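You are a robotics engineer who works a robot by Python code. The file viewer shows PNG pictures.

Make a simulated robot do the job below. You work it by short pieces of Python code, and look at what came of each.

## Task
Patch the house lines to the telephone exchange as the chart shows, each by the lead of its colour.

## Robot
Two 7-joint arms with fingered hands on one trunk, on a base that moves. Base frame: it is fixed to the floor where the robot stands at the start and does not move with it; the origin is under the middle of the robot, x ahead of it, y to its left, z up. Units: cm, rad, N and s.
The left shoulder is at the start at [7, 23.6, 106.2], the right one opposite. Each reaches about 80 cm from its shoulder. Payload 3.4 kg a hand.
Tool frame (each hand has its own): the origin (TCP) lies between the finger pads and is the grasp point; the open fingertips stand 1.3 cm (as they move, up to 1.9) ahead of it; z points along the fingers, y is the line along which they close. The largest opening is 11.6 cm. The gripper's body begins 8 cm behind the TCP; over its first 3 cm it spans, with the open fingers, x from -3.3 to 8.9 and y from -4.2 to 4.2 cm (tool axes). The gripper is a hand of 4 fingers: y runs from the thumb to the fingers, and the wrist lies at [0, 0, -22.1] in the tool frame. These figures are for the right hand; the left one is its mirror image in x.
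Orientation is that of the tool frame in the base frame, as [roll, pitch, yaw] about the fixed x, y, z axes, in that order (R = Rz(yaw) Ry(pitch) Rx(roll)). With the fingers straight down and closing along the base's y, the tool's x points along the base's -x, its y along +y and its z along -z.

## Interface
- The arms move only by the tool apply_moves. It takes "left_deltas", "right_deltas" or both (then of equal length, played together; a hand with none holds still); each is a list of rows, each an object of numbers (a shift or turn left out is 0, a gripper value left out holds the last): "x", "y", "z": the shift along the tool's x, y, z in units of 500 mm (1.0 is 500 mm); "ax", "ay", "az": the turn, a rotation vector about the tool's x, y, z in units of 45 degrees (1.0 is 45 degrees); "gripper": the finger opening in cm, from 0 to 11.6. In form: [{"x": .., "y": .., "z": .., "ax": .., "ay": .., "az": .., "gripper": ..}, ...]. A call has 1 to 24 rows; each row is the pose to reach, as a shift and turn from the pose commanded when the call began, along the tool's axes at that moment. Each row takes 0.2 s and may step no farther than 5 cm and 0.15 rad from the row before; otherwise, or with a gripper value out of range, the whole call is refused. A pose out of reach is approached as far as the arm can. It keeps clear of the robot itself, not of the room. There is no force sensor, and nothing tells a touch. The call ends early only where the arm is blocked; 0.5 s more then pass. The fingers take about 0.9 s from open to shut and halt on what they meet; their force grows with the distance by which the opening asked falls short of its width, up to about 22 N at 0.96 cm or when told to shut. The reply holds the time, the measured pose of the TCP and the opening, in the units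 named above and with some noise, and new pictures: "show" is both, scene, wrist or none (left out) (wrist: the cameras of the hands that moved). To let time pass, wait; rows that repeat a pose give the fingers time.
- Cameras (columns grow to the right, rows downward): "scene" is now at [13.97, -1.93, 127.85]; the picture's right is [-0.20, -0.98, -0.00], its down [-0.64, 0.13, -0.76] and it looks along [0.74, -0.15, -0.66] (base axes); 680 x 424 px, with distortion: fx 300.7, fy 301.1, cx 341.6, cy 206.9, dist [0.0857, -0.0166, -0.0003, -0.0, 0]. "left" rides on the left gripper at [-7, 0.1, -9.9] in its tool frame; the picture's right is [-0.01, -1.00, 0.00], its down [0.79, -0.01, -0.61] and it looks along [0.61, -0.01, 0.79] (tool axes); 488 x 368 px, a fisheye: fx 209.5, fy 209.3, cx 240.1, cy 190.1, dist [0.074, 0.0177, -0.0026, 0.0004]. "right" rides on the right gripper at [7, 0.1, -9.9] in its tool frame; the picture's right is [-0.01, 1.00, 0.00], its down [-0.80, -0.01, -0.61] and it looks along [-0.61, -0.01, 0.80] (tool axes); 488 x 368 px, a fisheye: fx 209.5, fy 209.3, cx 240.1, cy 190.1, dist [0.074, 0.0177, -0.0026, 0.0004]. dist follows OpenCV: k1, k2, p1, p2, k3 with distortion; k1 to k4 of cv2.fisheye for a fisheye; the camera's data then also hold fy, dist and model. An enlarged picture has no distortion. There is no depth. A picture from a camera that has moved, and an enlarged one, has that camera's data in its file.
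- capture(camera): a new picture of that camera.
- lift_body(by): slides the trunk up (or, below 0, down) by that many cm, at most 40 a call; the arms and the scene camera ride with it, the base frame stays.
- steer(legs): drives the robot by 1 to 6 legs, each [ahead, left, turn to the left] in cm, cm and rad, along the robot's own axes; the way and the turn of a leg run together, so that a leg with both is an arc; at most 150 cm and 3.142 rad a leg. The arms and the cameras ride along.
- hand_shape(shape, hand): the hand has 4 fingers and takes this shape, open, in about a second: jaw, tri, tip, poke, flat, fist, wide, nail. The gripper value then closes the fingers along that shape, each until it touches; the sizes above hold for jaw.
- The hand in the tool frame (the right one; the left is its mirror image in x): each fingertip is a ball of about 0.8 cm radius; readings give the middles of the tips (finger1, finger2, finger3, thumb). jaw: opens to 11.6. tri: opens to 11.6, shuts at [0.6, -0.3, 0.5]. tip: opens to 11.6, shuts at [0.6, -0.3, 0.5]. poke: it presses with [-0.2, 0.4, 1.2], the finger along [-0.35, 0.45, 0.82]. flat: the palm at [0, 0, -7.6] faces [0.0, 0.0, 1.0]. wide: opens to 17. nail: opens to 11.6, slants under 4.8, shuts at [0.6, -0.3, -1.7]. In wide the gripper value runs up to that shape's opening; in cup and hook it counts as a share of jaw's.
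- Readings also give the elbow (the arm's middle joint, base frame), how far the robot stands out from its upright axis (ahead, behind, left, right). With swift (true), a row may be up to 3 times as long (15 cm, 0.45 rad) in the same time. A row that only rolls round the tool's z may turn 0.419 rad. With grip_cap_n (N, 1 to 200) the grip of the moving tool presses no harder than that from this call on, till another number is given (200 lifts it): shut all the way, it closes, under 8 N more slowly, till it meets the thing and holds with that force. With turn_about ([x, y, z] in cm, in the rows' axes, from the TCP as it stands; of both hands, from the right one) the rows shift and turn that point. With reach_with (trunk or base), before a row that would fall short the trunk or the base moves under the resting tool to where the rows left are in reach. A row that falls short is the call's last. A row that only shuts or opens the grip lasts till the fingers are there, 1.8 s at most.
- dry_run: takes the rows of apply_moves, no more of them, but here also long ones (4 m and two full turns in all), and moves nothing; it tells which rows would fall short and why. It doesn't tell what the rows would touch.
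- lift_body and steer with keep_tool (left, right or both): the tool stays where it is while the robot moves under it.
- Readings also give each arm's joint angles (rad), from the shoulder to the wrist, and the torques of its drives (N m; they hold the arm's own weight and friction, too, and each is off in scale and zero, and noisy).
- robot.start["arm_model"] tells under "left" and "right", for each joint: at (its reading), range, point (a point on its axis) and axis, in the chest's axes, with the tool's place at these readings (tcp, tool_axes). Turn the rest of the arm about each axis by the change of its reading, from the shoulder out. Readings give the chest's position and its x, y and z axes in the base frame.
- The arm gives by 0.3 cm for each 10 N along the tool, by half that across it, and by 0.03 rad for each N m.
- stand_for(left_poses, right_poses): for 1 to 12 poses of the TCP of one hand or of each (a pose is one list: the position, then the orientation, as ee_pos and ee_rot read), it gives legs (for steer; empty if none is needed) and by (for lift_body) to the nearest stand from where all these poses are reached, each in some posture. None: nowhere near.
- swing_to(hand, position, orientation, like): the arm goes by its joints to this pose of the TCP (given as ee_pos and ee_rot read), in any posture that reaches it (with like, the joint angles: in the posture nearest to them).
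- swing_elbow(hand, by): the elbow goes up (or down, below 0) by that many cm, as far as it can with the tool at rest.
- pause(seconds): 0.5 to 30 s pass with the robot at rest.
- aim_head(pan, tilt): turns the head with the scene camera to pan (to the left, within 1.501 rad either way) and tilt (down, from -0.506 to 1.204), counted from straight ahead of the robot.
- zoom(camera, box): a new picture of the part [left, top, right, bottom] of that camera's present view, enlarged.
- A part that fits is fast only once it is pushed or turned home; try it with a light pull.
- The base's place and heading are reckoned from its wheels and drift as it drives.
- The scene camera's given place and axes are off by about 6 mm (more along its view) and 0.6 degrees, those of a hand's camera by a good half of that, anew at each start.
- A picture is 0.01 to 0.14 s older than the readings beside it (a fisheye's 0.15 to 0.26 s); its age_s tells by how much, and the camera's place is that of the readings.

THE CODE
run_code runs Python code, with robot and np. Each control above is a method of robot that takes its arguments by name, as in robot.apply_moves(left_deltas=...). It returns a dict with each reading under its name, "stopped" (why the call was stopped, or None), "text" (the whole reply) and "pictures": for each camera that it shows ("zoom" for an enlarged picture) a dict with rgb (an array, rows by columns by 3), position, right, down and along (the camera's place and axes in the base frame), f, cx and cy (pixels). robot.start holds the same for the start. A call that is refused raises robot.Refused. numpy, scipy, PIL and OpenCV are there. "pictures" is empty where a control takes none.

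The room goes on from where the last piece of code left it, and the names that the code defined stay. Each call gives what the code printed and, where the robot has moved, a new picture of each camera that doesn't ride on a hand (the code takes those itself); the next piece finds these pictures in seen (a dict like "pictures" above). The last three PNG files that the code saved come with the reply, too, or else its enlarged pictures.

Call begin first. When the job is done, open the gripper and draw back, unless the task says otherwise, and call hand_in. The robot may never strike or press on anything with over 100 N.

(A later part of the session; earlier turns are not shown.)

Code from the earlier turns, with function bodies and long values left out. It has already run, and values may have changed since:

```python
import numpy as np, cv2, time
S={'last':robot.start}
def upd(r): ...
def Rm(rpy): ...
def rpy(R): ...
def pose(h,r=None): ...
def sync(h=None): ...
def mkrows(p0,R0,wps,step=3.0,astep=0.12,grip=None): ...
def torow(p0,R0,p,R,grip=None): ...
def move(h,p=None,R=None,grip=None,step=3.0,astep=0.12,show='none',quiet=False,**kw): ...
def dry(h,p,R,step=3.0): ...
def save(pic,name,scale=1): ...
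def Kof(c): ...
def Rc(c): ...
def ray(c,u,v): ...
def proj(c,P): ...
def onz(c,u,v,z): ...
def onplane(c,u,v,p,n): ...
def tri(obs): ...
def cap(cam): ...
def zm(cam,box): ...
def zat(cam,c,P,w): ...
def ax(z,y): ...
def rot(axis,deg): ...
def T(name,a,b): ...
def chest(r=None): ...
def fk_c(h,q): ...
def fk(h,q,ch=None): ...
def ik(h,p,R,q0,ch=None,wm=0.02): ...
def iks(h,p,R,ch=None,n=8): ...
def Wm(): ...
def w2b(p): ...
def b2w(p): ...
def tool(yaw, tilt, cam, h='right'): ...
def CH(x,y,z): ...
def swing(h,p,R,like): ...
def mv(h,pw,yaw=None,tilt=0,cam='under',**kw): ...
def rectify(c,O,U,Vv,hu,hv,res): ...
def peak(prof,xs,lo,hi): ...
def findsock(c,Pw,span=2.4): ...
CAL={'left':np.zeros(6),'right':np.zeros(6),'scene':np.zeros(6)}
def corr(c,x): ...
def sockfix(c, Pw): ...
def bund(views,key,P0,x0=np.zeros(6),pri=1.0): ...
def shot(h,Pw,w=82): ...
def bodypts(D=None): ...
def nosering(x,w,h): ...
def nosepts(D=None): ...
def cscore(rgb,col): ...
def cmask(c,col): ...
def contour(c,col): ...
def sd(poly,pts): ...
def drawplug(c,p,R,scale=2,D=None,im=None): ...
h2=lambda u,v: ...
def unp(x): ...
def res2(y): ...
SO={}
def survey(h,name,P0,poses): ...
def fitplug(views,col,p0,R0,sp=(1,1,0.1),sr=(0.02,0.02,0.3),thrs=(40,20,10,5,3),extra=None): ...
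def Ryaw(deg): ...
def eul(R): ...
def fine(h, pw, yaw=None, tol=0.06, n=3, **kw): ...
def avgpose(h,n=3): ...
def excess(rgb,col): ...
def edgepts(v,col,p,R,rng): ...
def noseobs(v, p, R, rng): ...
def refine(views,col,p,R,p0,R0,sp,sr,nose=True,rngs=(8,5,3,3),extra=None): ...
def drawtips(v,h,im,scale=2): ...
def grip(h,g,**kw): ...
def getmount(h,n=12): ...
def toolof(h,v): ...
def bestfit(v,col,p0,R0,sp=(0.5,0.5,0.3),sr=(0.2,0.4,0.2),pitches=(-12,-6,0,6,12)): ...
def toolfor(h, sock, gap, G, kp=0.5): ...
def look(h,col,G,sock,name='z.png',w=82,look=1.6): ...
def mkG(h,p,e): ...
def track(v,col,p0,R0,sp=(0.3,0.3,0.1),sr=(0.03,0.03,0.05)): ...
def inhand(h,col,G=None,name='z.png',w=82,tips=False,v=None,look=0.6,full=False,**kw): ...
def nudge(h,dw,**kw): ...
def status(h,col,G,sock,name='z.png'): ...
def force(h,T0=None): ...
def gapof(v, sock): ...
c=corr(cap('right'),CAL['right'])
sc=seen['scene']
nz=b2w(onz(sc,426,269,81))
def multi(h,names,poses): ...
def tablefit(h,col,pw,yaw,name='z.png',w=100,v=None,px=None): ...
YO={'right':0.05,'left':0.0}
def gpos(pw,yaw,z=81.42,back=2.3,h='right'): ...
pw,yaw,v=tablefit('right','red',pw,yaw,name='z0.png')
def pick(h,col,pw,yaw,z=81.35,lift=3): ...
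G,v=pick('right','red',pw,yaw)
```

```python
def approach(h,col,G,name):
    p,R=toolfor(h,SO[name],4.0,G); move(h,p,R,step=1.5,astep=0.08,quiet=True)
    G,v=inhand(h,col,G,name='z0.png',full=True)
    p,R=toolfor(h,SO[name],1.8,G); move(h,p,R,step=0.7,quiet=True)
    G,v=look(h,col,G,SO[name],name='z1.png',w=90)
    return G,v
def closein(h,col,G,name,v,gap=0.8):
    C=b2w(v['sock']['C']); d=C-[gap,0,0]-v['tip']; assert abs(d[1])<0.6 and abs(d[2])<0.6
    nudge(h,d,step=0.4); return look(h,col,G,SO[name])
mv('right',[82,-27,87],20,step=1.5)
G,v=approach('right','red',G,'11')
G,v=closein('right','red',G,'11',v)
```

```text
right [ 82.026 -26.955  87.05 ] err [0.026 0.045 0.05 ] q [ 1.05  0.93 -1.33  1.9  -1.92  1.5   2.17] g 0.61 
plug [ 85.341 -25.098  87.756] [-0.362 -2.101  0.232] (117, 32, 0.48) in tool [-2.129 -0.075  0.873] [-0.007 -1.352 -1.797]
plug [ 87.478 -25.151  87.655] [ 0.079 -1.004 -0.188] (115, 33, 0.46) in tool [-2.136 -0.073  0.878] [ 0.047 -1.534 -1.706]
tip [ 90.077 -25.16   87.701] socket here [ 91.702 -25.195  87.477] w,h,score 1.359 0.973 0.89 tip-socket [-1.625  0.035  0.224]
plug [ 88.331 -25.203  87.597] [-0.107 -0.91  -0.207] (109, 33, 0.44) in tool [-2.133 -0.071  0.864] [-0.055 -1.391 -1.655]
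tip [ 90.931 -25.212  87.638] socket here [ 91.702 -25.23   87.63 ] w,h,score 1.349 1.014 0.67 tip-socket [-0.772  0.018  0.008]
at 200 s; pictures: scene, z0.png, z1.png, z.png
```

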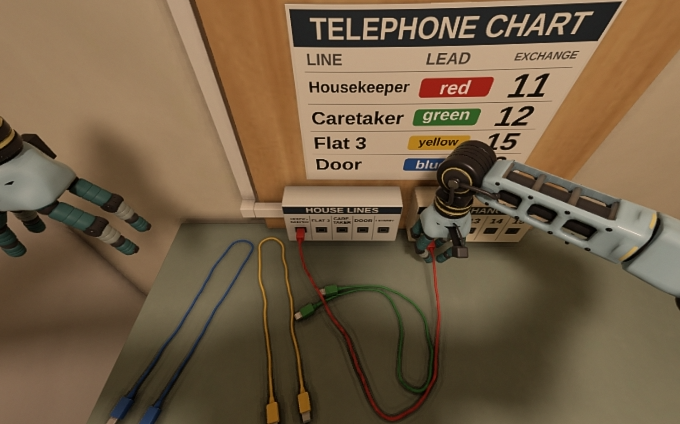

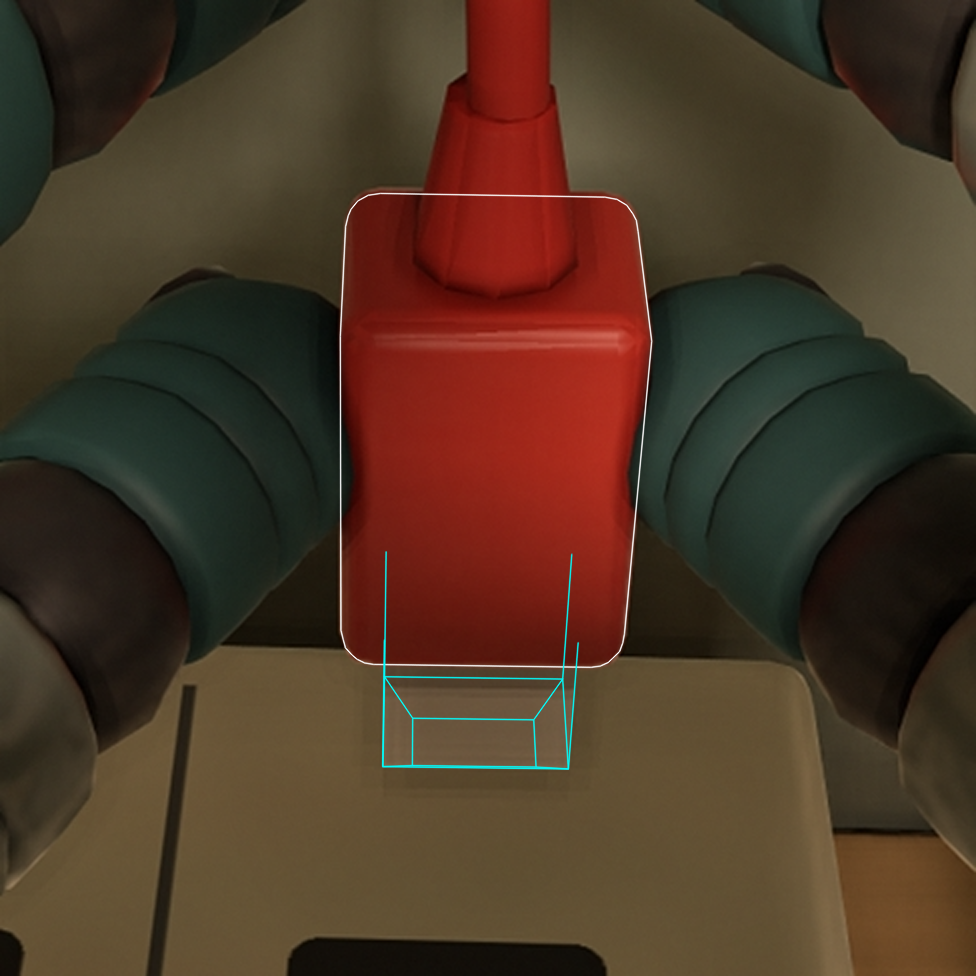

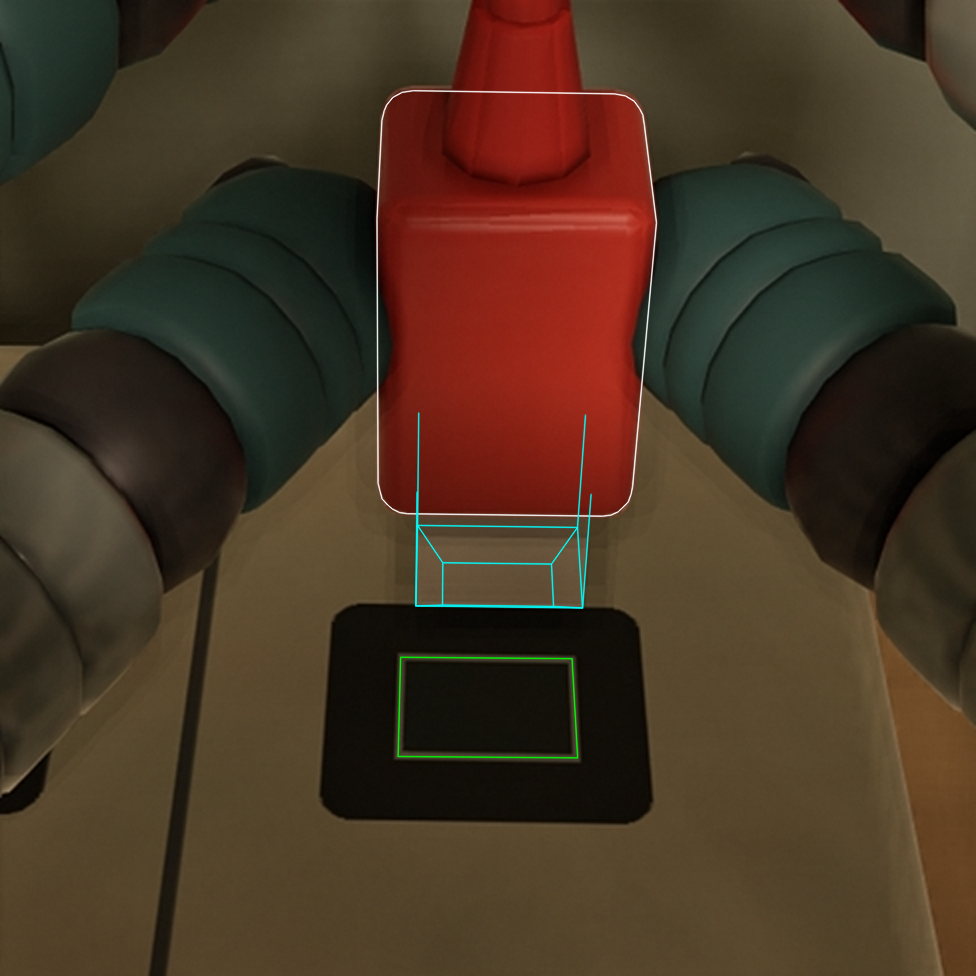

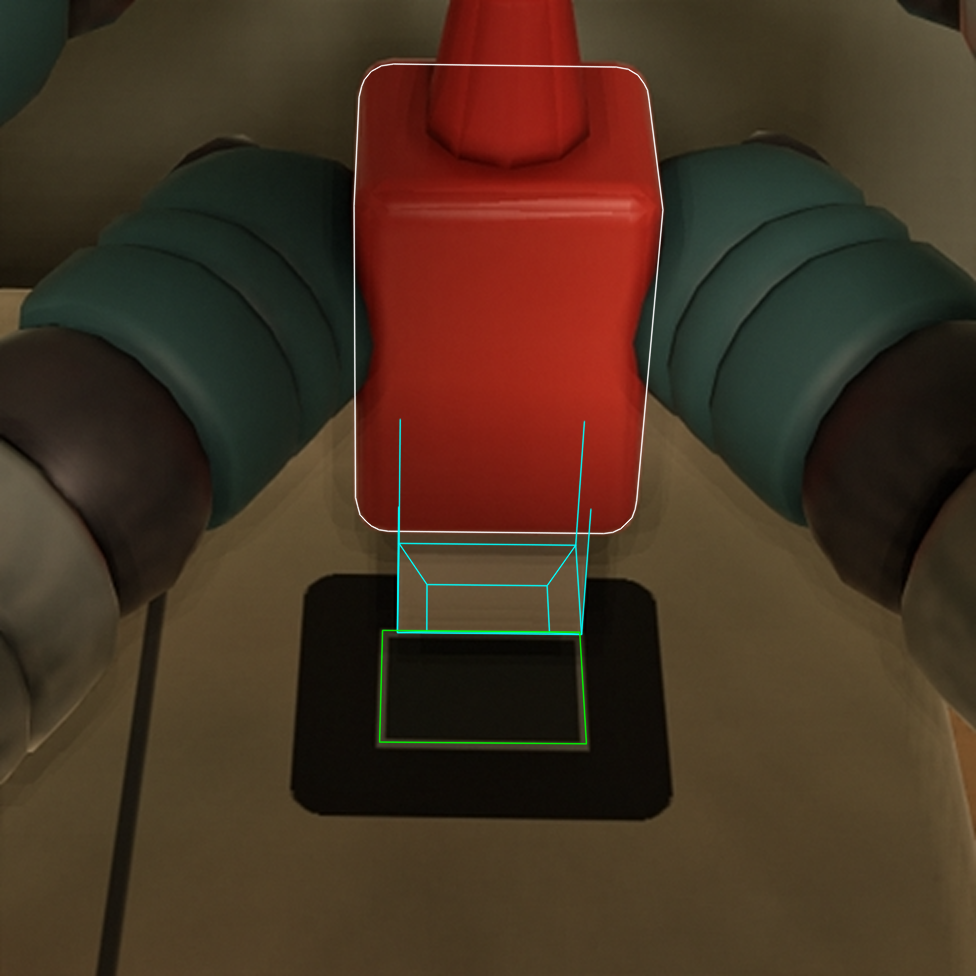

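```python
def insert(h,col,G,name,v,dz=0):
    C=b2w(v['sock']['C']); d=C-v['tip']; F0=force(h); print('F0',F0)
    nudge(h,[d[0]-0.45,np.clip(d[1],-.15,.15),np.clip(d[2],-.15,.15)+dz],step=0.2)
    nudge(h,[0.95,0,0],step=0.2); F=force(h)-F0; print('0.5 in',F)
    if F[0]>8: return status(h,col,G,SO[name])+(False,)
    ok=False
    for i in range(14):
        nudge(h,[0.25 if i<3 else 0.16,0,0],step=0.1); F=force(h)-F0
        if i>=3 or F[0]>14:
            G,v=inhand(h,col,G,look=1.2); g=gapof(v,SO[name]); print('   F',F,'gap',g)
            if g<0.1 and F[0]>12.5: ok=True; break
        else: print('   F',F)
        if F[0]>20: break
    S['F0']=F0
    return G,v,ok
def pulltest(h,col,G,name):
    F0=S['F0']; F=force(h)-F0; nudge(h,[-max(F[0]-3,0)/26,0,0],step=0.15)
    for i in range(6):
        nudge(h,[-0.11,0,0],step=0.1); F=force(h)-F0
        if F[0]<-2.5: break
    G,v=inhand(h,col,G,look=1.2); g=gapof(v,SO[name]); print('pull',F,'gap',g)
    nudge(h,[0.25,0,0],step=0.1); print('rest',force(h)-F0); return G,v,g
def release(h,g=2.4):
    grip(h,g); upd(robot.pause(seconds=0.8)); print(S['last'][h+'_fingertips'])
    nudge(h,[-0.3,0,2.5],step=0.5); nudge(h,[-3,0,4],step=1.5)
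G,v,ok=insert('right','red',G,'11',v,dz=-0.03); print(ok)
if ok: G,v,g=pulltest('right','red',G,'11')
```

```text
F0 [ 0.068 -0.346]
0.5 in [0.825 0.885]
   F [1.361 1.072]
   F [2.312 0.7  ]
   F [7.229 0.916]
plug [ 89.973 -25.215  87.472] [ 0.042 -2.269  0.099] (90, 7, 0.5) in tool [-1.953  0.091  0.969] [ 0.143 -2.953 -1.33 ]
   F [8.288 1.526] gap 0.595
plug [ 90.106 -25.312  87.334] [ 0.27  -3.956 -0.023] (92, 21, 0.43) in tool [-1.95   0.083  0.995] [ 0.338 -4.715 -1.517]
   F [10.718  1.603] gap 0.461
plug [ 90.297 -25.219  87.35 ] [ 0.189 -3.876 -0.159] (91, 0, 0.4) in tool [-1.96   0.079  0.996] [ 0.301 -4.524 -1.645]
   F [9.768 1.495] gap 0.177
plug [ 90.573 -25.167  87.35 ] [-0.014 -3.847 -0.23 ] (91, 0, 0.4) in tool [-1.964  0.099  0.991] [ 0.045 -4.526 -1.615]
   F [9.539 1.745] gap 0.057
plug [ 90.55  -25.266  87.374] [-0.005 -3.415 -0.117] (90, 0, 0.37) in tool [-1.943  0.1    0.987] [ 0.034 -4.164 -1.596]
   F [11.046  1.719] gap 0.012
plug [ 90.505 -25.191  87.484] [-0.164 -2.388 -0.305] (92, 0, 0.42) in tool [-1.928  0.097  1.012] [-0.092 -3.299 -1.684]
   F [14.736  2.432] gap -0.025
True
plug [ 90.561 -25.191  87.383] [-0.03  -3.296 -0.255] (92, 0, 0.4) in tool [-2.063  0.095  1.013] [-0.034 -3.625 -1.588]
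pull [-5.036  1.339] gap 0.019
rest [-2.379  1.372]
at 218 s; pictures: scene, z.png
```

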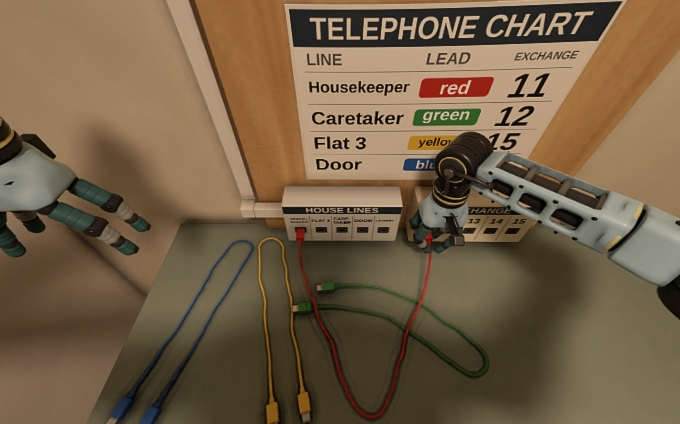

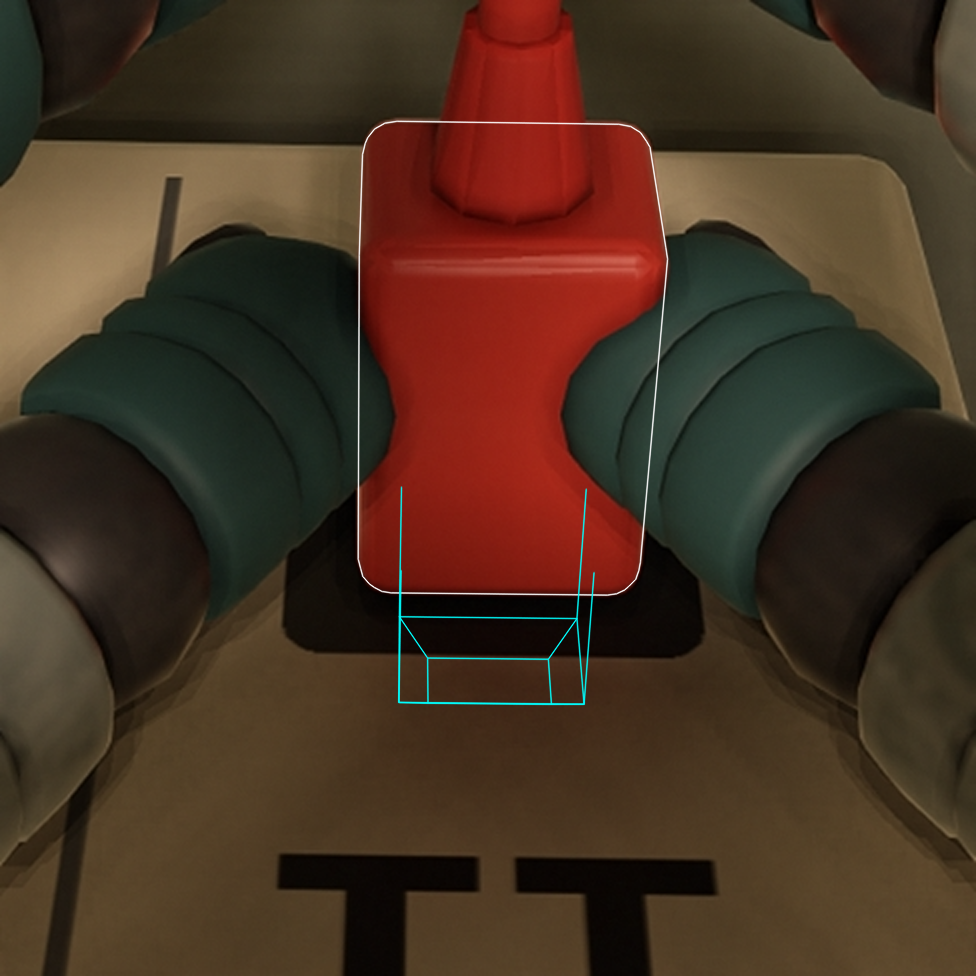

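```python
nudge('right',[0.2,0,0],step=0.1); print(force('right'))
release('right')
v=shot('right',SO['11'],100); save(v,'z0.png',1.2)
mv('right',[82,-15,97],10,grip=5)
multi('right',{'F3':[91.85,-1.85,87.55],'CT':[91.83,-6.45,87.55],'DO':[91.8,-11.05,87.55]},[([85,-6.4,97],0),([86,-7,91],0),([83,-13,91],15)])
mv('right',[78,-9,91],90,grip=3.3)
c=corr(cap('right'),CAL['right']); save(c,'r.png',2)
```

```text
[3.427 1.623]
width 2.21 [[1.92, 1.97, 0.47], [-1.92, 1.29, 0.27], [-1.92, -1.32, 0.22], [1.88, -1.97, 0.46]]
[[1.92, 1.97, 0.47], [-1.98, 1.8, 0.4], [-1.93, -1.5, 0.39], [1.88, -1.97, 0.46]]
right [ 82.161 -15.063  97.02 ] err [ 0.161 -0.063  0.02 ] q [ 1.23  0.57 -1.25  1.85 -1.82  1.77  2.62] g 4.9 
right [85.077 -6.483 97.03 ] err [ 0.077 -0.083  0.03 ] q [ 1.28  0.24 -1.29  1.52 -1.87  1.76  2.78] g 4.9 
   F3 [91.85  -1.832 87.727] 1.356 0.971
   CT [91.83  -6.381 87.699] 1.357 0.973
   DO [ 91.8   -10.945  87.687] 1.361 0.969
right [86.194 -6.904 91.08 ] err [0.194 0.096 0.08 ] q [ 1.2   0.25 -1.35  1.45 -1.94  1.64  2.72] g 4.91 
   CT [91.83  -6.48  87.516] 1.372 0.981
right [ 83.187 -12.951  90.89 ] err [ 0.187  0.049 -0.11 ] q [ 1.18  0.5  -1.36  1.73 -1.91  1.64  2.5 ] g 4.91 
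   CT [91.83  -6.489 87.558] 1.368 0.984
   DO [ 91.8   -11.108  87.53 ] 1.366 0.981
CT [91.987 -6.416 87.412] [0.06, 0.07, 0.02]
DO [ 92.088 -11.032  87.278] [0.0, 0.0]
right [78.262 -9.089 91.01 ] err [ 0.262 -0.089  0.01 ] q [ 1.25  0.43 -1.49  1.85 -1.87  1.6   1.41] g 3.22
at 237 s; pictures: scene, z0.png, r.png
```

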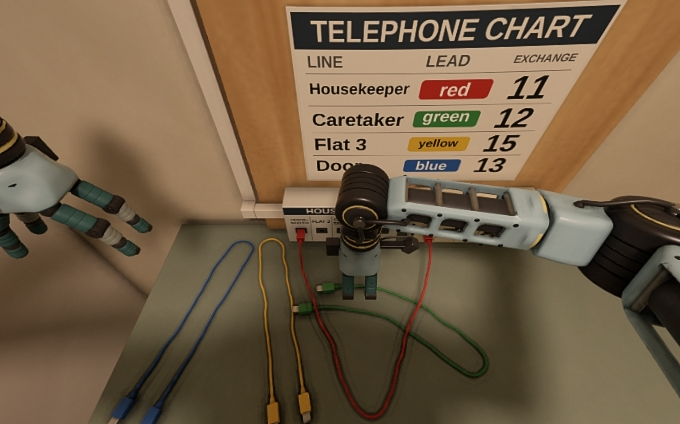

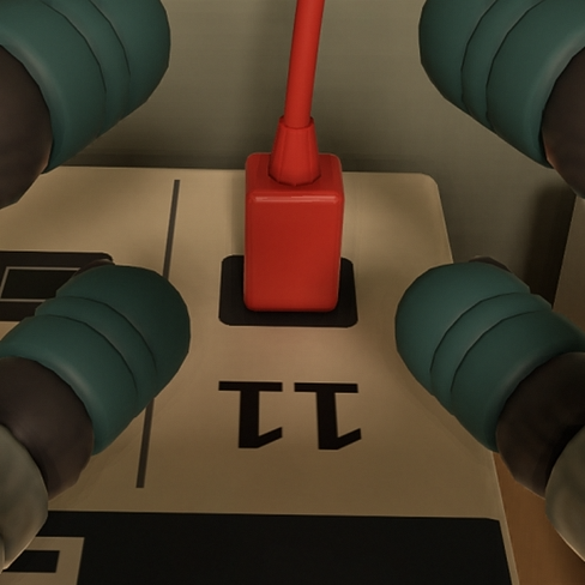

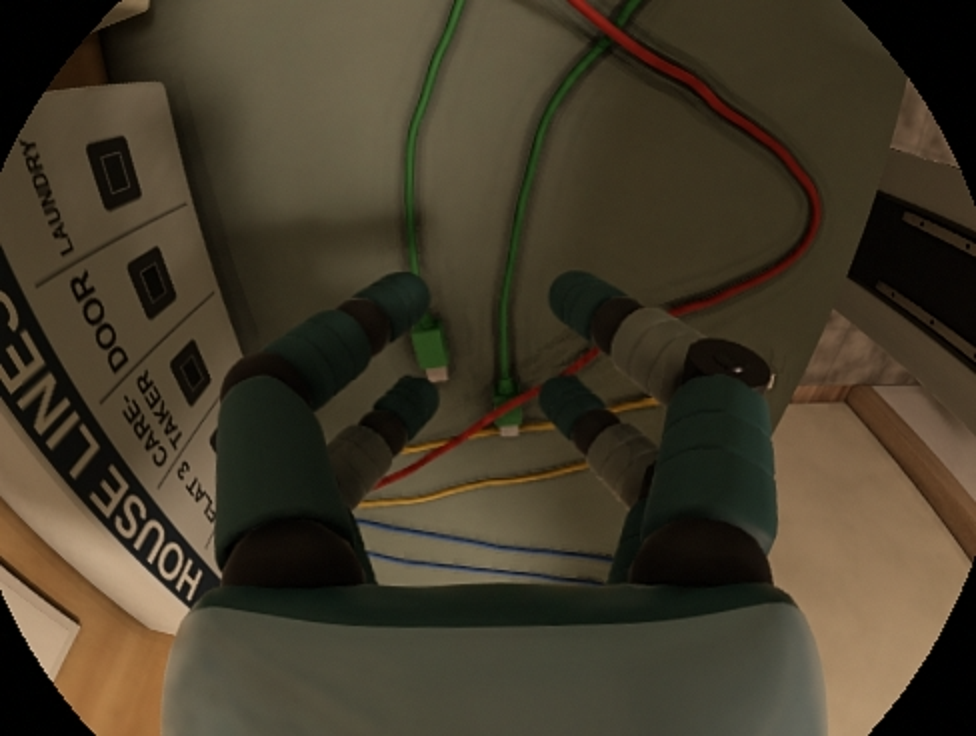

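```python
SO['CT']=np.array([91.88,-6.43,87.53]); SO['F3']=np.array([91.89,-1.83,87.53]); SO['DO']=np.array([91.86,-11.03,87.53])
sc=seen['scene']
for uv in [(440,322),(470,344),(486,360),(483,374),(468,375),(440,355),(410,333),(372,417),(326,288),(303,309)]: print(uv,b2w(onz(sc,*uv,80.3)))
mv('right',[76,-22,96],60)
mv('right',[68,-33,90],30)
v=shot('right',[66,-33,80],160); save(v,'z.png',1.5); save(v['full'],'r.png',1.5)
```

```text
(440, 322) [ 75.245 -25.799  80.3  ]
(470, 344) [ 71.261 -30.511  80.3  ]
(486, 360) [ 68.598 -32.584  80.3  ]
(483, 374) [ 66.331 -31.299  80.3  ]
(468, 375) [ 66.099 -28.613  80.3  ]
(440, 355) [ 69.216 -24.416  80.3  ]
(410, 333) [ 73.025 -19.473  80.3  ]
(372, 417) [ 59.814 -11.074  80.3  ]
(326, 288) [82.308 -2.586 80.3  ]
(303, 309) [77.672  2.019 80.3  ]
right [ 76.078 -22.008  96.05 ] err [ 0.078 -0.008  0.05 ] q [ 1.24  0.93 -1.33  2.2  -1.75  1.66  1.77] g 3.22 
right [ 68.083 -32.982  90.01 ] err [0.083 0.018 0.01 ] q [ 1.    1.49 -1.39  2.48 -1.91  1.37  2.07] g 3.22
at 241 s; pictures: scene, z.png, r.png
```

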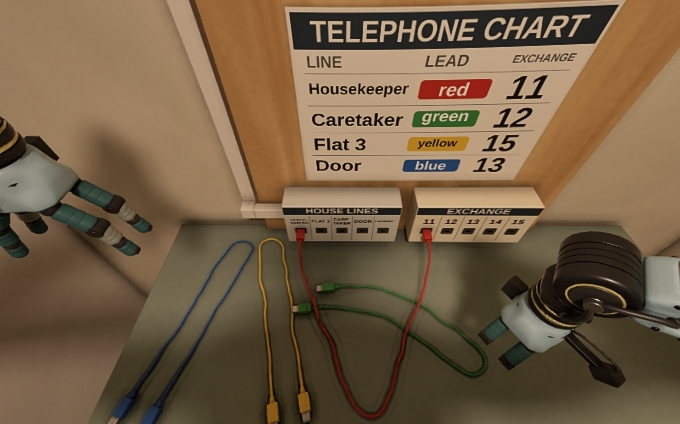

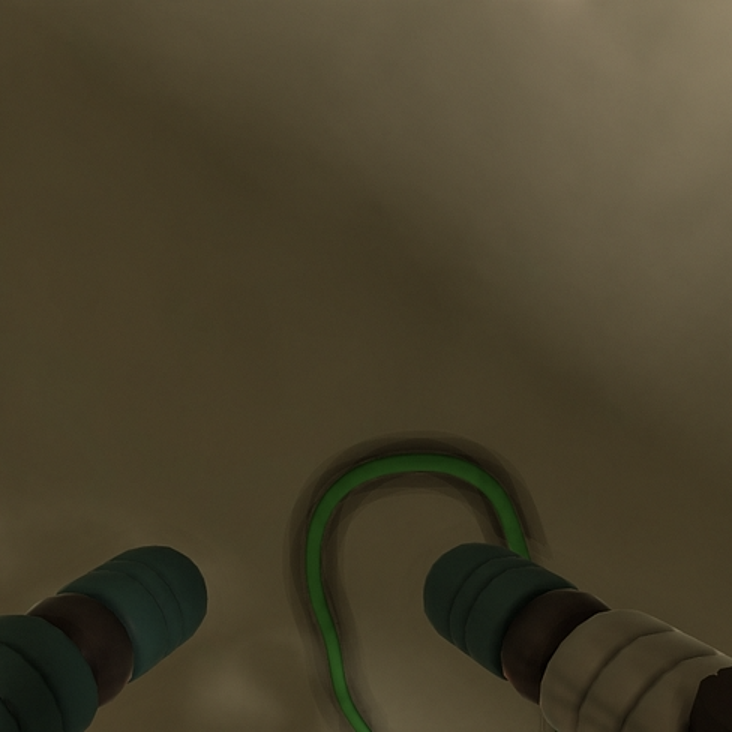

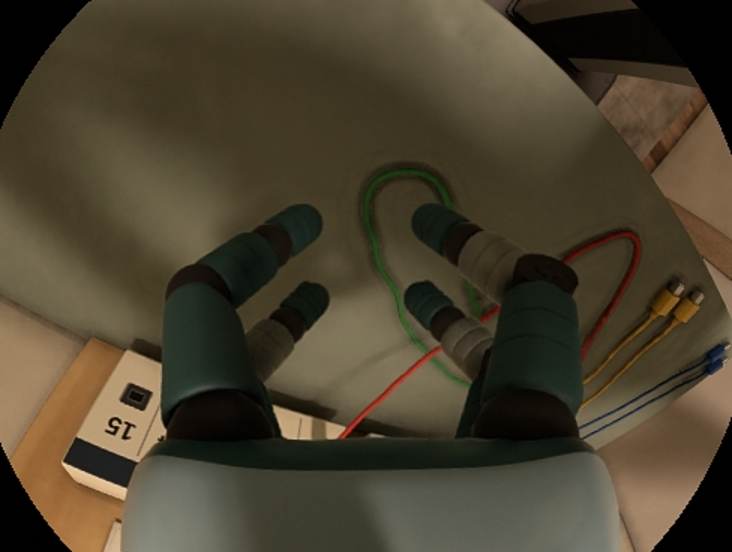

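```python
for uv in [(410,462),(316,560),(512,520),(340,490),(480,478)]: print(b2w(onz(v,uv[0]/1.5,uv[1]/1.5,80.25)))
apex=b2w(onz(v,390/1.5,464/1.5,80.25)); yaw=130
g=gpos(apex,yaw,84,1.9); mv('right',[g[0],g[1],88],yaw,grip=2.8); mv('right',g,yaw)
v=shot('right',apex,130); save(drawtips(v,'right',cv2.resize(v['rgb'],None,fx=2,fy=2)),'z0.png')
mv('right',[g[0],g[1],81.35],yaw,step=0.7)
v=shot('right',apex,130); save(v,'z1.png',1.5)
```

```text
[ 65.839 -31.372  80.25 ]
[ 69.359 -32.14   80.25 ]
[ 65.759 -28.084  80.25 ]
[ 67.346 -32.575  80.25 ]
[ 65.281 -29.539  80.25 ]
right [ 67.432 -33.208  88.06 ] err [0.115 0.075 0.06 ] q [ 0.92  1.49 -1.39  2.47 -1.98  1.32  0.33] g 3.03 
right [ 67.359 -33.275  84.07 ] err [0.041 0.008 0.07 ] q [ 0.84  1.43 -1.44  2.39 -2.09  1.24  0.34] g 3.03 
right [ 67.362 -33.406  81.41 ] err [ 0.044 -0.123  0.06 ] q [ 0.79  1.39 -1.48  2.33 -2.16  1.2   0.35] g 3.03
at 248 s; pictures: scene, z0.png, z1.png
```

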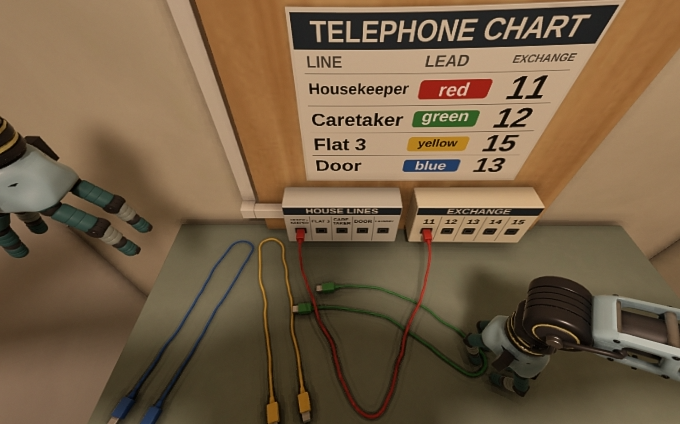

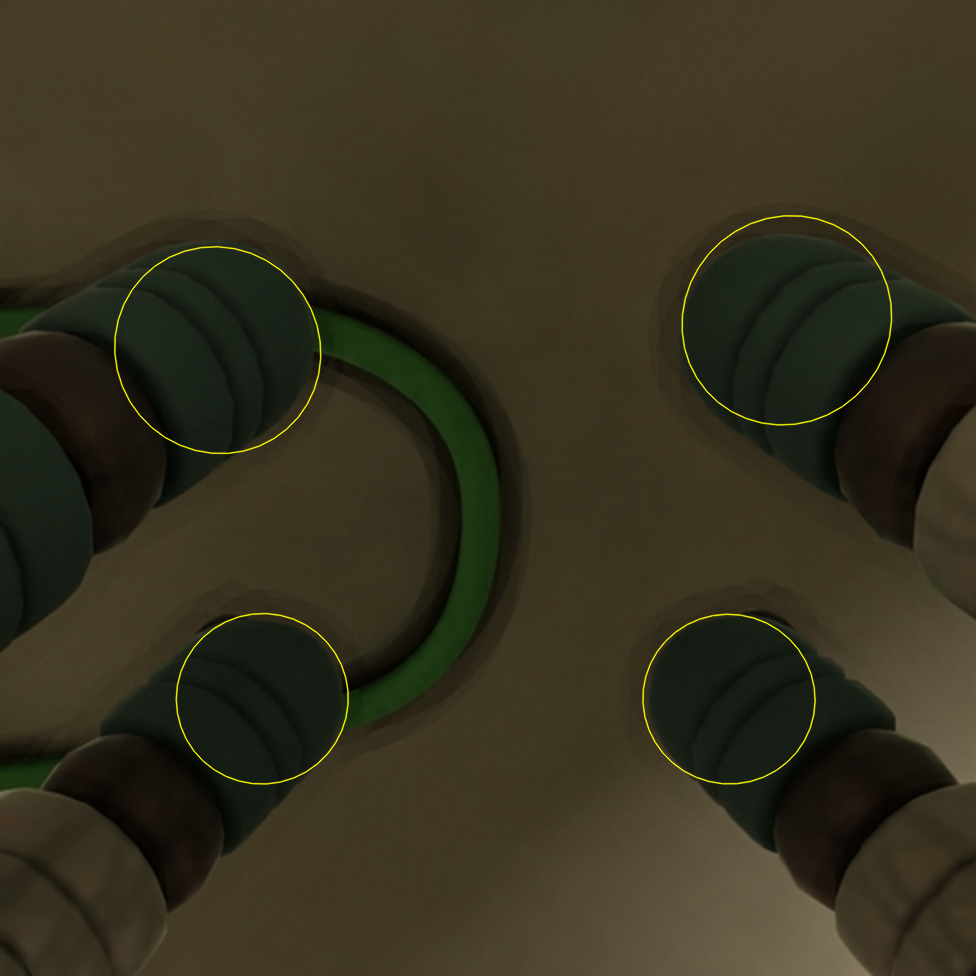

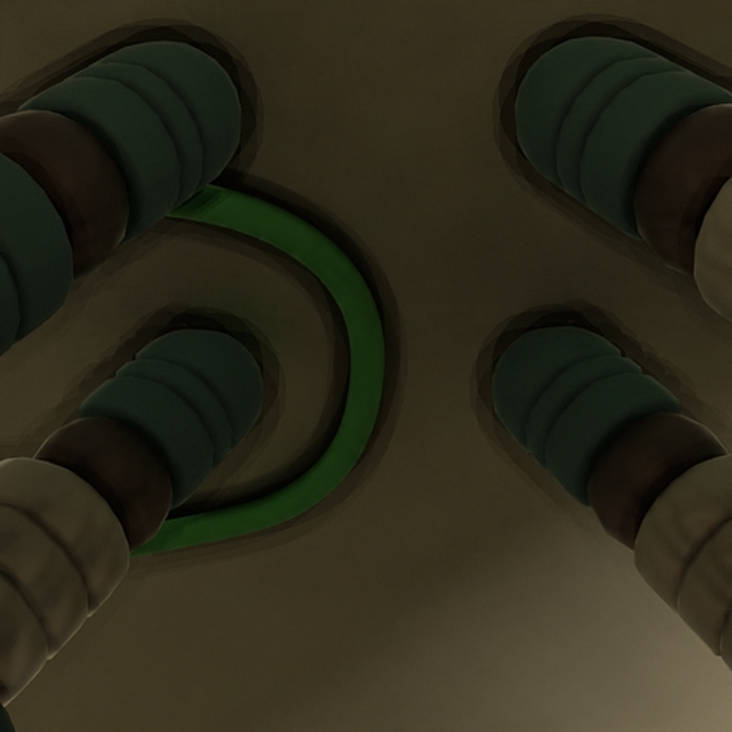

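```python
grip('right',0)
v=shot('right',apex,130); save(v,'z0.png',1.2)
mv('right',[g[0]+0.5,g[1]-10,81.45],150,step=1.0)
c=corr(cap('right'),CAL['right']); save(c,'r.png',1.5); print(force('right'))
```

```text
width 0.0 [[1.91, 0.61, 0.39], [-1.93, 0.47, 0.41], [-1.87, -0.52, 0.5], [1.75, -0.39, 0.3]]
right [ 68.069 -43.364  81.51 ] err [ 0.252 -0.082  0.06 ] q [ 0.78  1.63 -1.45  2.19 -1.96  1.01 -0.36] g 0.0 
[ 0.51  -0.273]
at 253 s; pictures: scene, z0.png, r.png
```

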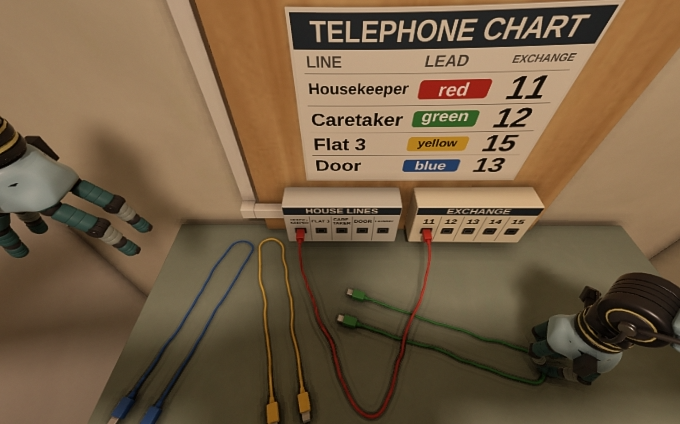

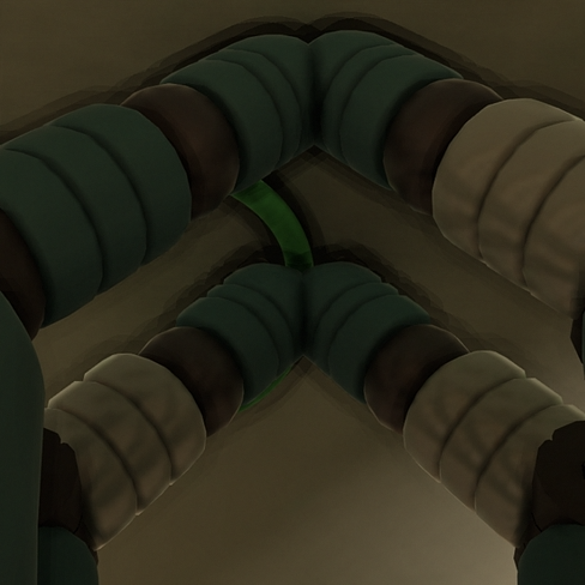

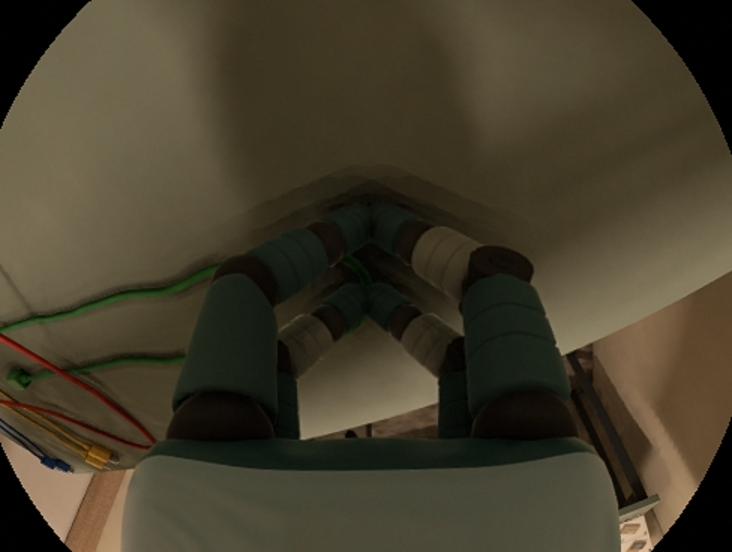

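```python
mv('right',[75,-52,81.45],165,step=1.0); print(force('right'))
save(cap('scene'),'a.png')
mv('right',[77,-60,81.45],175,step=0.8); print(force('right'), b2w(S['last']['right_elbow']))
```

```text
right [ 74.938 -52.118  81.42 ] err [-0.062 -0.118 -0.03 ] q [ 0.83  1.52 -1.36  1.78 -1.73  1.05 -1.01] g 0.0 
[ 0.093 -0.461]
right [ 76.907 -60.103  81.45 ] err [-0.093 -0.103  0.   ] q [ 0.83  1.47 -1.32  1.45 -1.58  1.07 -1.5 ] g 0.0 
[ 0.643 -1.66 ] [ 50.215 -56.855 117.94 ]
at 259 s; pictures: scene, a.png
```

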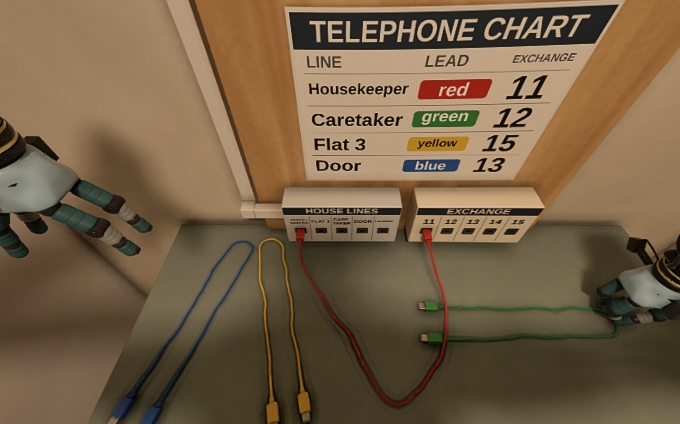

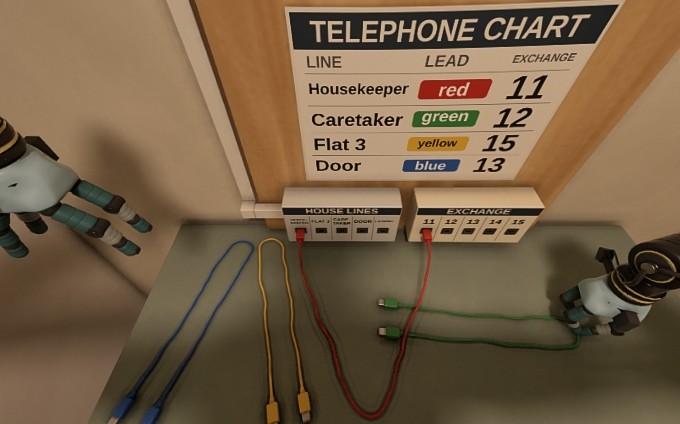

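```python
z=zm('scene',[385,275,505,350]); c=cap('left'); save(c,'l.png',1.5)
```

```text
at 259 s; pictures: l.png
```

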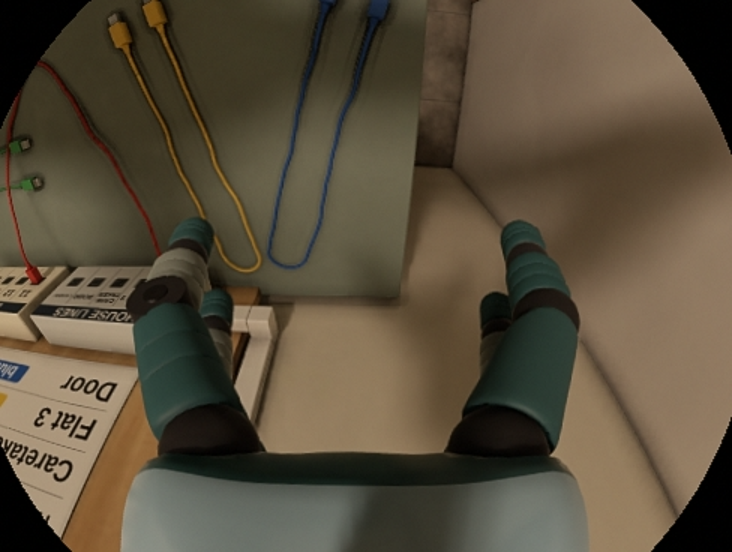

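```python
save(z,'z.png',1.3)
```

```text
at 259 s; pictures: z.png
```

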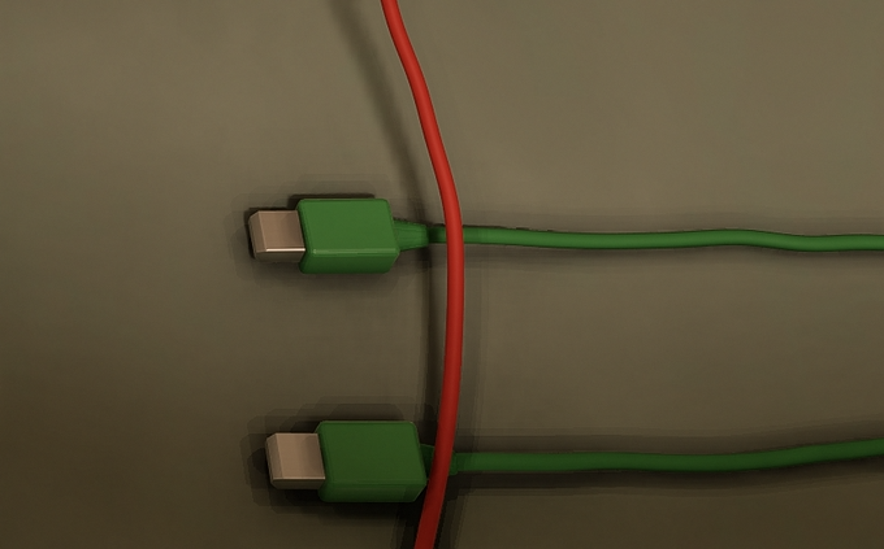

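```python
for pw_ in ([79,-63,81.45],[81,-66,81.45]):
    mv('right',pw_,180,step=0.6); F=force('right'); print(F)
    if np.linalg.norm(F)>3.5: break
z=zm('scene',[395,215,615,350]); save(z,'z.png',1.3)
```

```text
right [ 79.032 -63.087  81.48 ] err [ 0.032 -0.087  0.03 ] q [ 0.86  1.37 -1.29  1.23 -1.55  1.13 -1.73] g 0.0 
[ 0.887 -1.308]
right [ 80.868 -66.091  81.59 ] err [-0.132 -0.091  0.14 ] q [ 0.96  1.25 -1.35  0.96 -1.51  1.17 -1.88] g 0.0 
[ 1.215 -1.947]
at 263 s; pictures: scene, z.png
```

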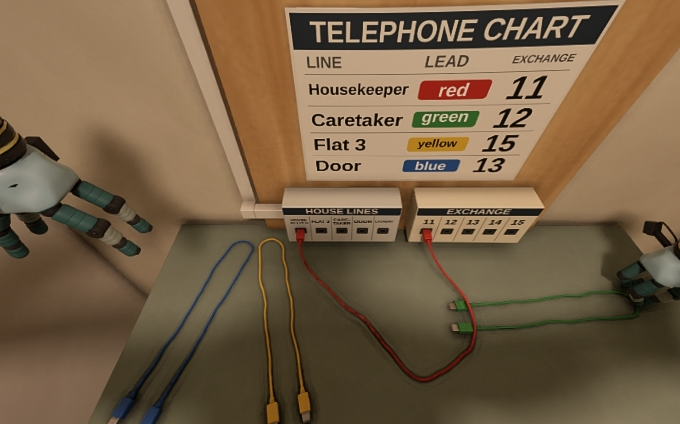

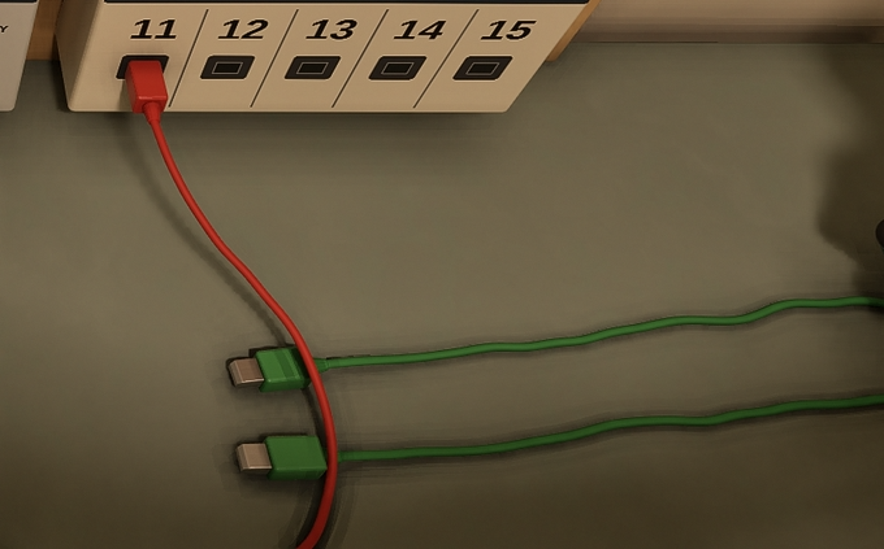

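```python
grip('right',2.6); upd(robot.pause(seconds=0.5))
nudge('right',[0,0,5],step=1)
mv('right',[75,-45,92],120)
mv('right',[73,-33,89],90)
v=shot('right',[75,-30,80.7],150); save(v,'z.png',2); save(v['full'],'r.png',1.5)
```

```text
width 2.72 [[1.85, 2.15, 0.56], [-1.89, 2.14, 0.43], [-1.91, -2.11, 0.39], [1.84, -2.13, 0.42]]
right [ 75.08  -44.949  92.03 ] err [0.08  0.051 0.03 ] q [ 1.    1.59 -1.24  2.1  -1.69  1.35  0.  ] g 2.72 
right [ 73.193 -33.027  89.13 ] err [ 0.193 -0.027  0.13 ] q [ 0.96  1.33 -1.3   2.27 -1.9   1.42  0.95] g 2.72
at 272 s; pictures: scene, z.png, r.png
```

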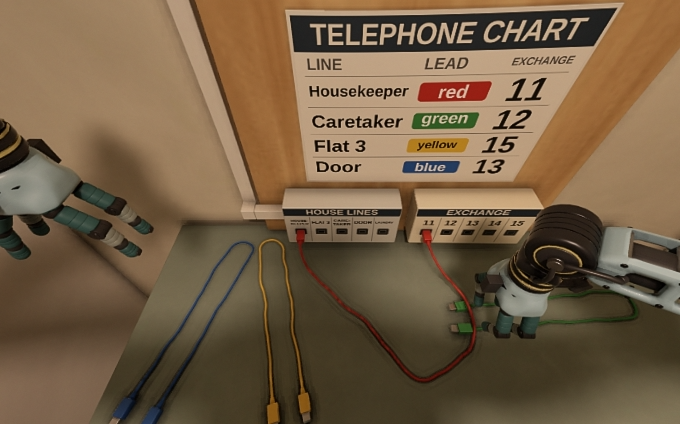

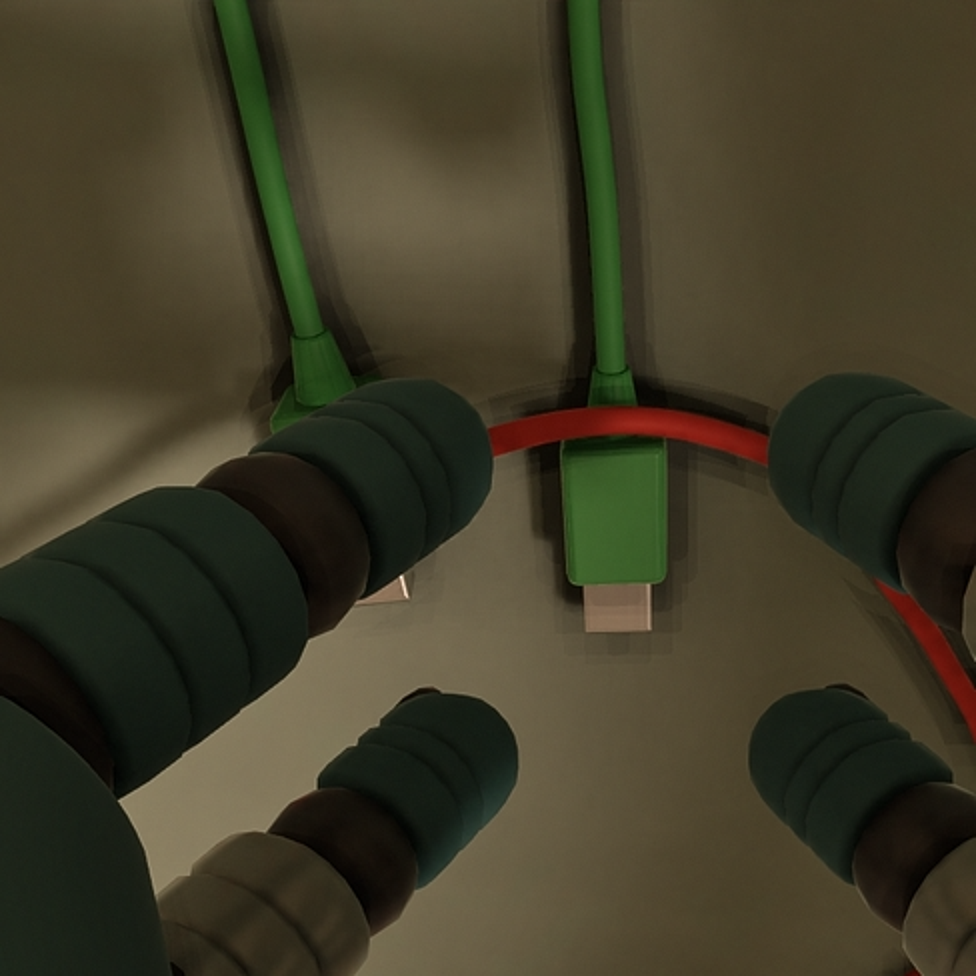

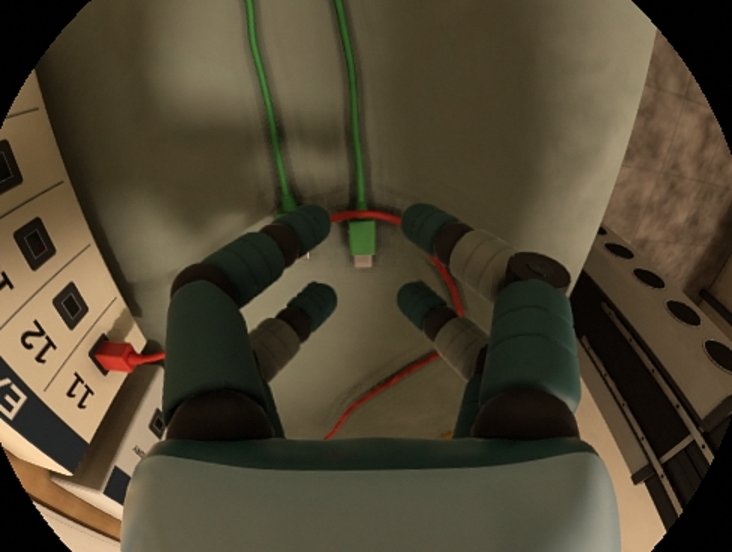

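```python
pw,yaw,v=tablefit('right','green',[73,-30,80.7],90,v=v,px=(615,495),name='z0.png')
g=gpos(pw,yaw,84,-2.15); mv('right',g,yaw,step=1.5,grip=2.6)
g[2]=81.4; mv('right',g,yaw,step=0.7); print(force('right'))
v=shot('right',pw,130); save(v,'z1.png',1.5)
grip('right',0.8)
nudge('right',[0,0,0.15]); mv('right',[g[0]+0.5,g[1]+15,81.6],85,step=1.0)
v=shot('right',pw+[0.5,15,0],130); save(v,'z.png',1.5)
```

```text
plug [ 73.256 -30.475  80.696] [ 0.039  1.478 91.225] (104, 35, 0.37)
right [ 73.203 -28.374  83.96 ] err [ 0.043 -0.047 -0.04 ] q [ 0.96  1.14 -1.44  2.2  -2.03  1.38  1.08] g 2.72 
right [ 73.403 -28.364  81.39 ] err [ 0.243 -0.038 -0.01 ] q [ 0.92  1.11 -1.47  2.14 -2.09  1.33  1.07] g 2.72 
[ 0.719 -0.433]
width 1.27 [[1.91, 1.33, 0.45], [-1.9, 0.47, 0.11], [-1.84, -0.61, 0.1], [1.83, -1.39, 0.43]]
right [ 73.859 -13.426  81.6  ] err [ 0.199 -0.099  0.   ] q [ 0.92  0.59 -1.47  1.97 -2.17  1.53  1.46] g 1.27
at 283 s; pictures: scene, z0.png, z1.png, z.png
```

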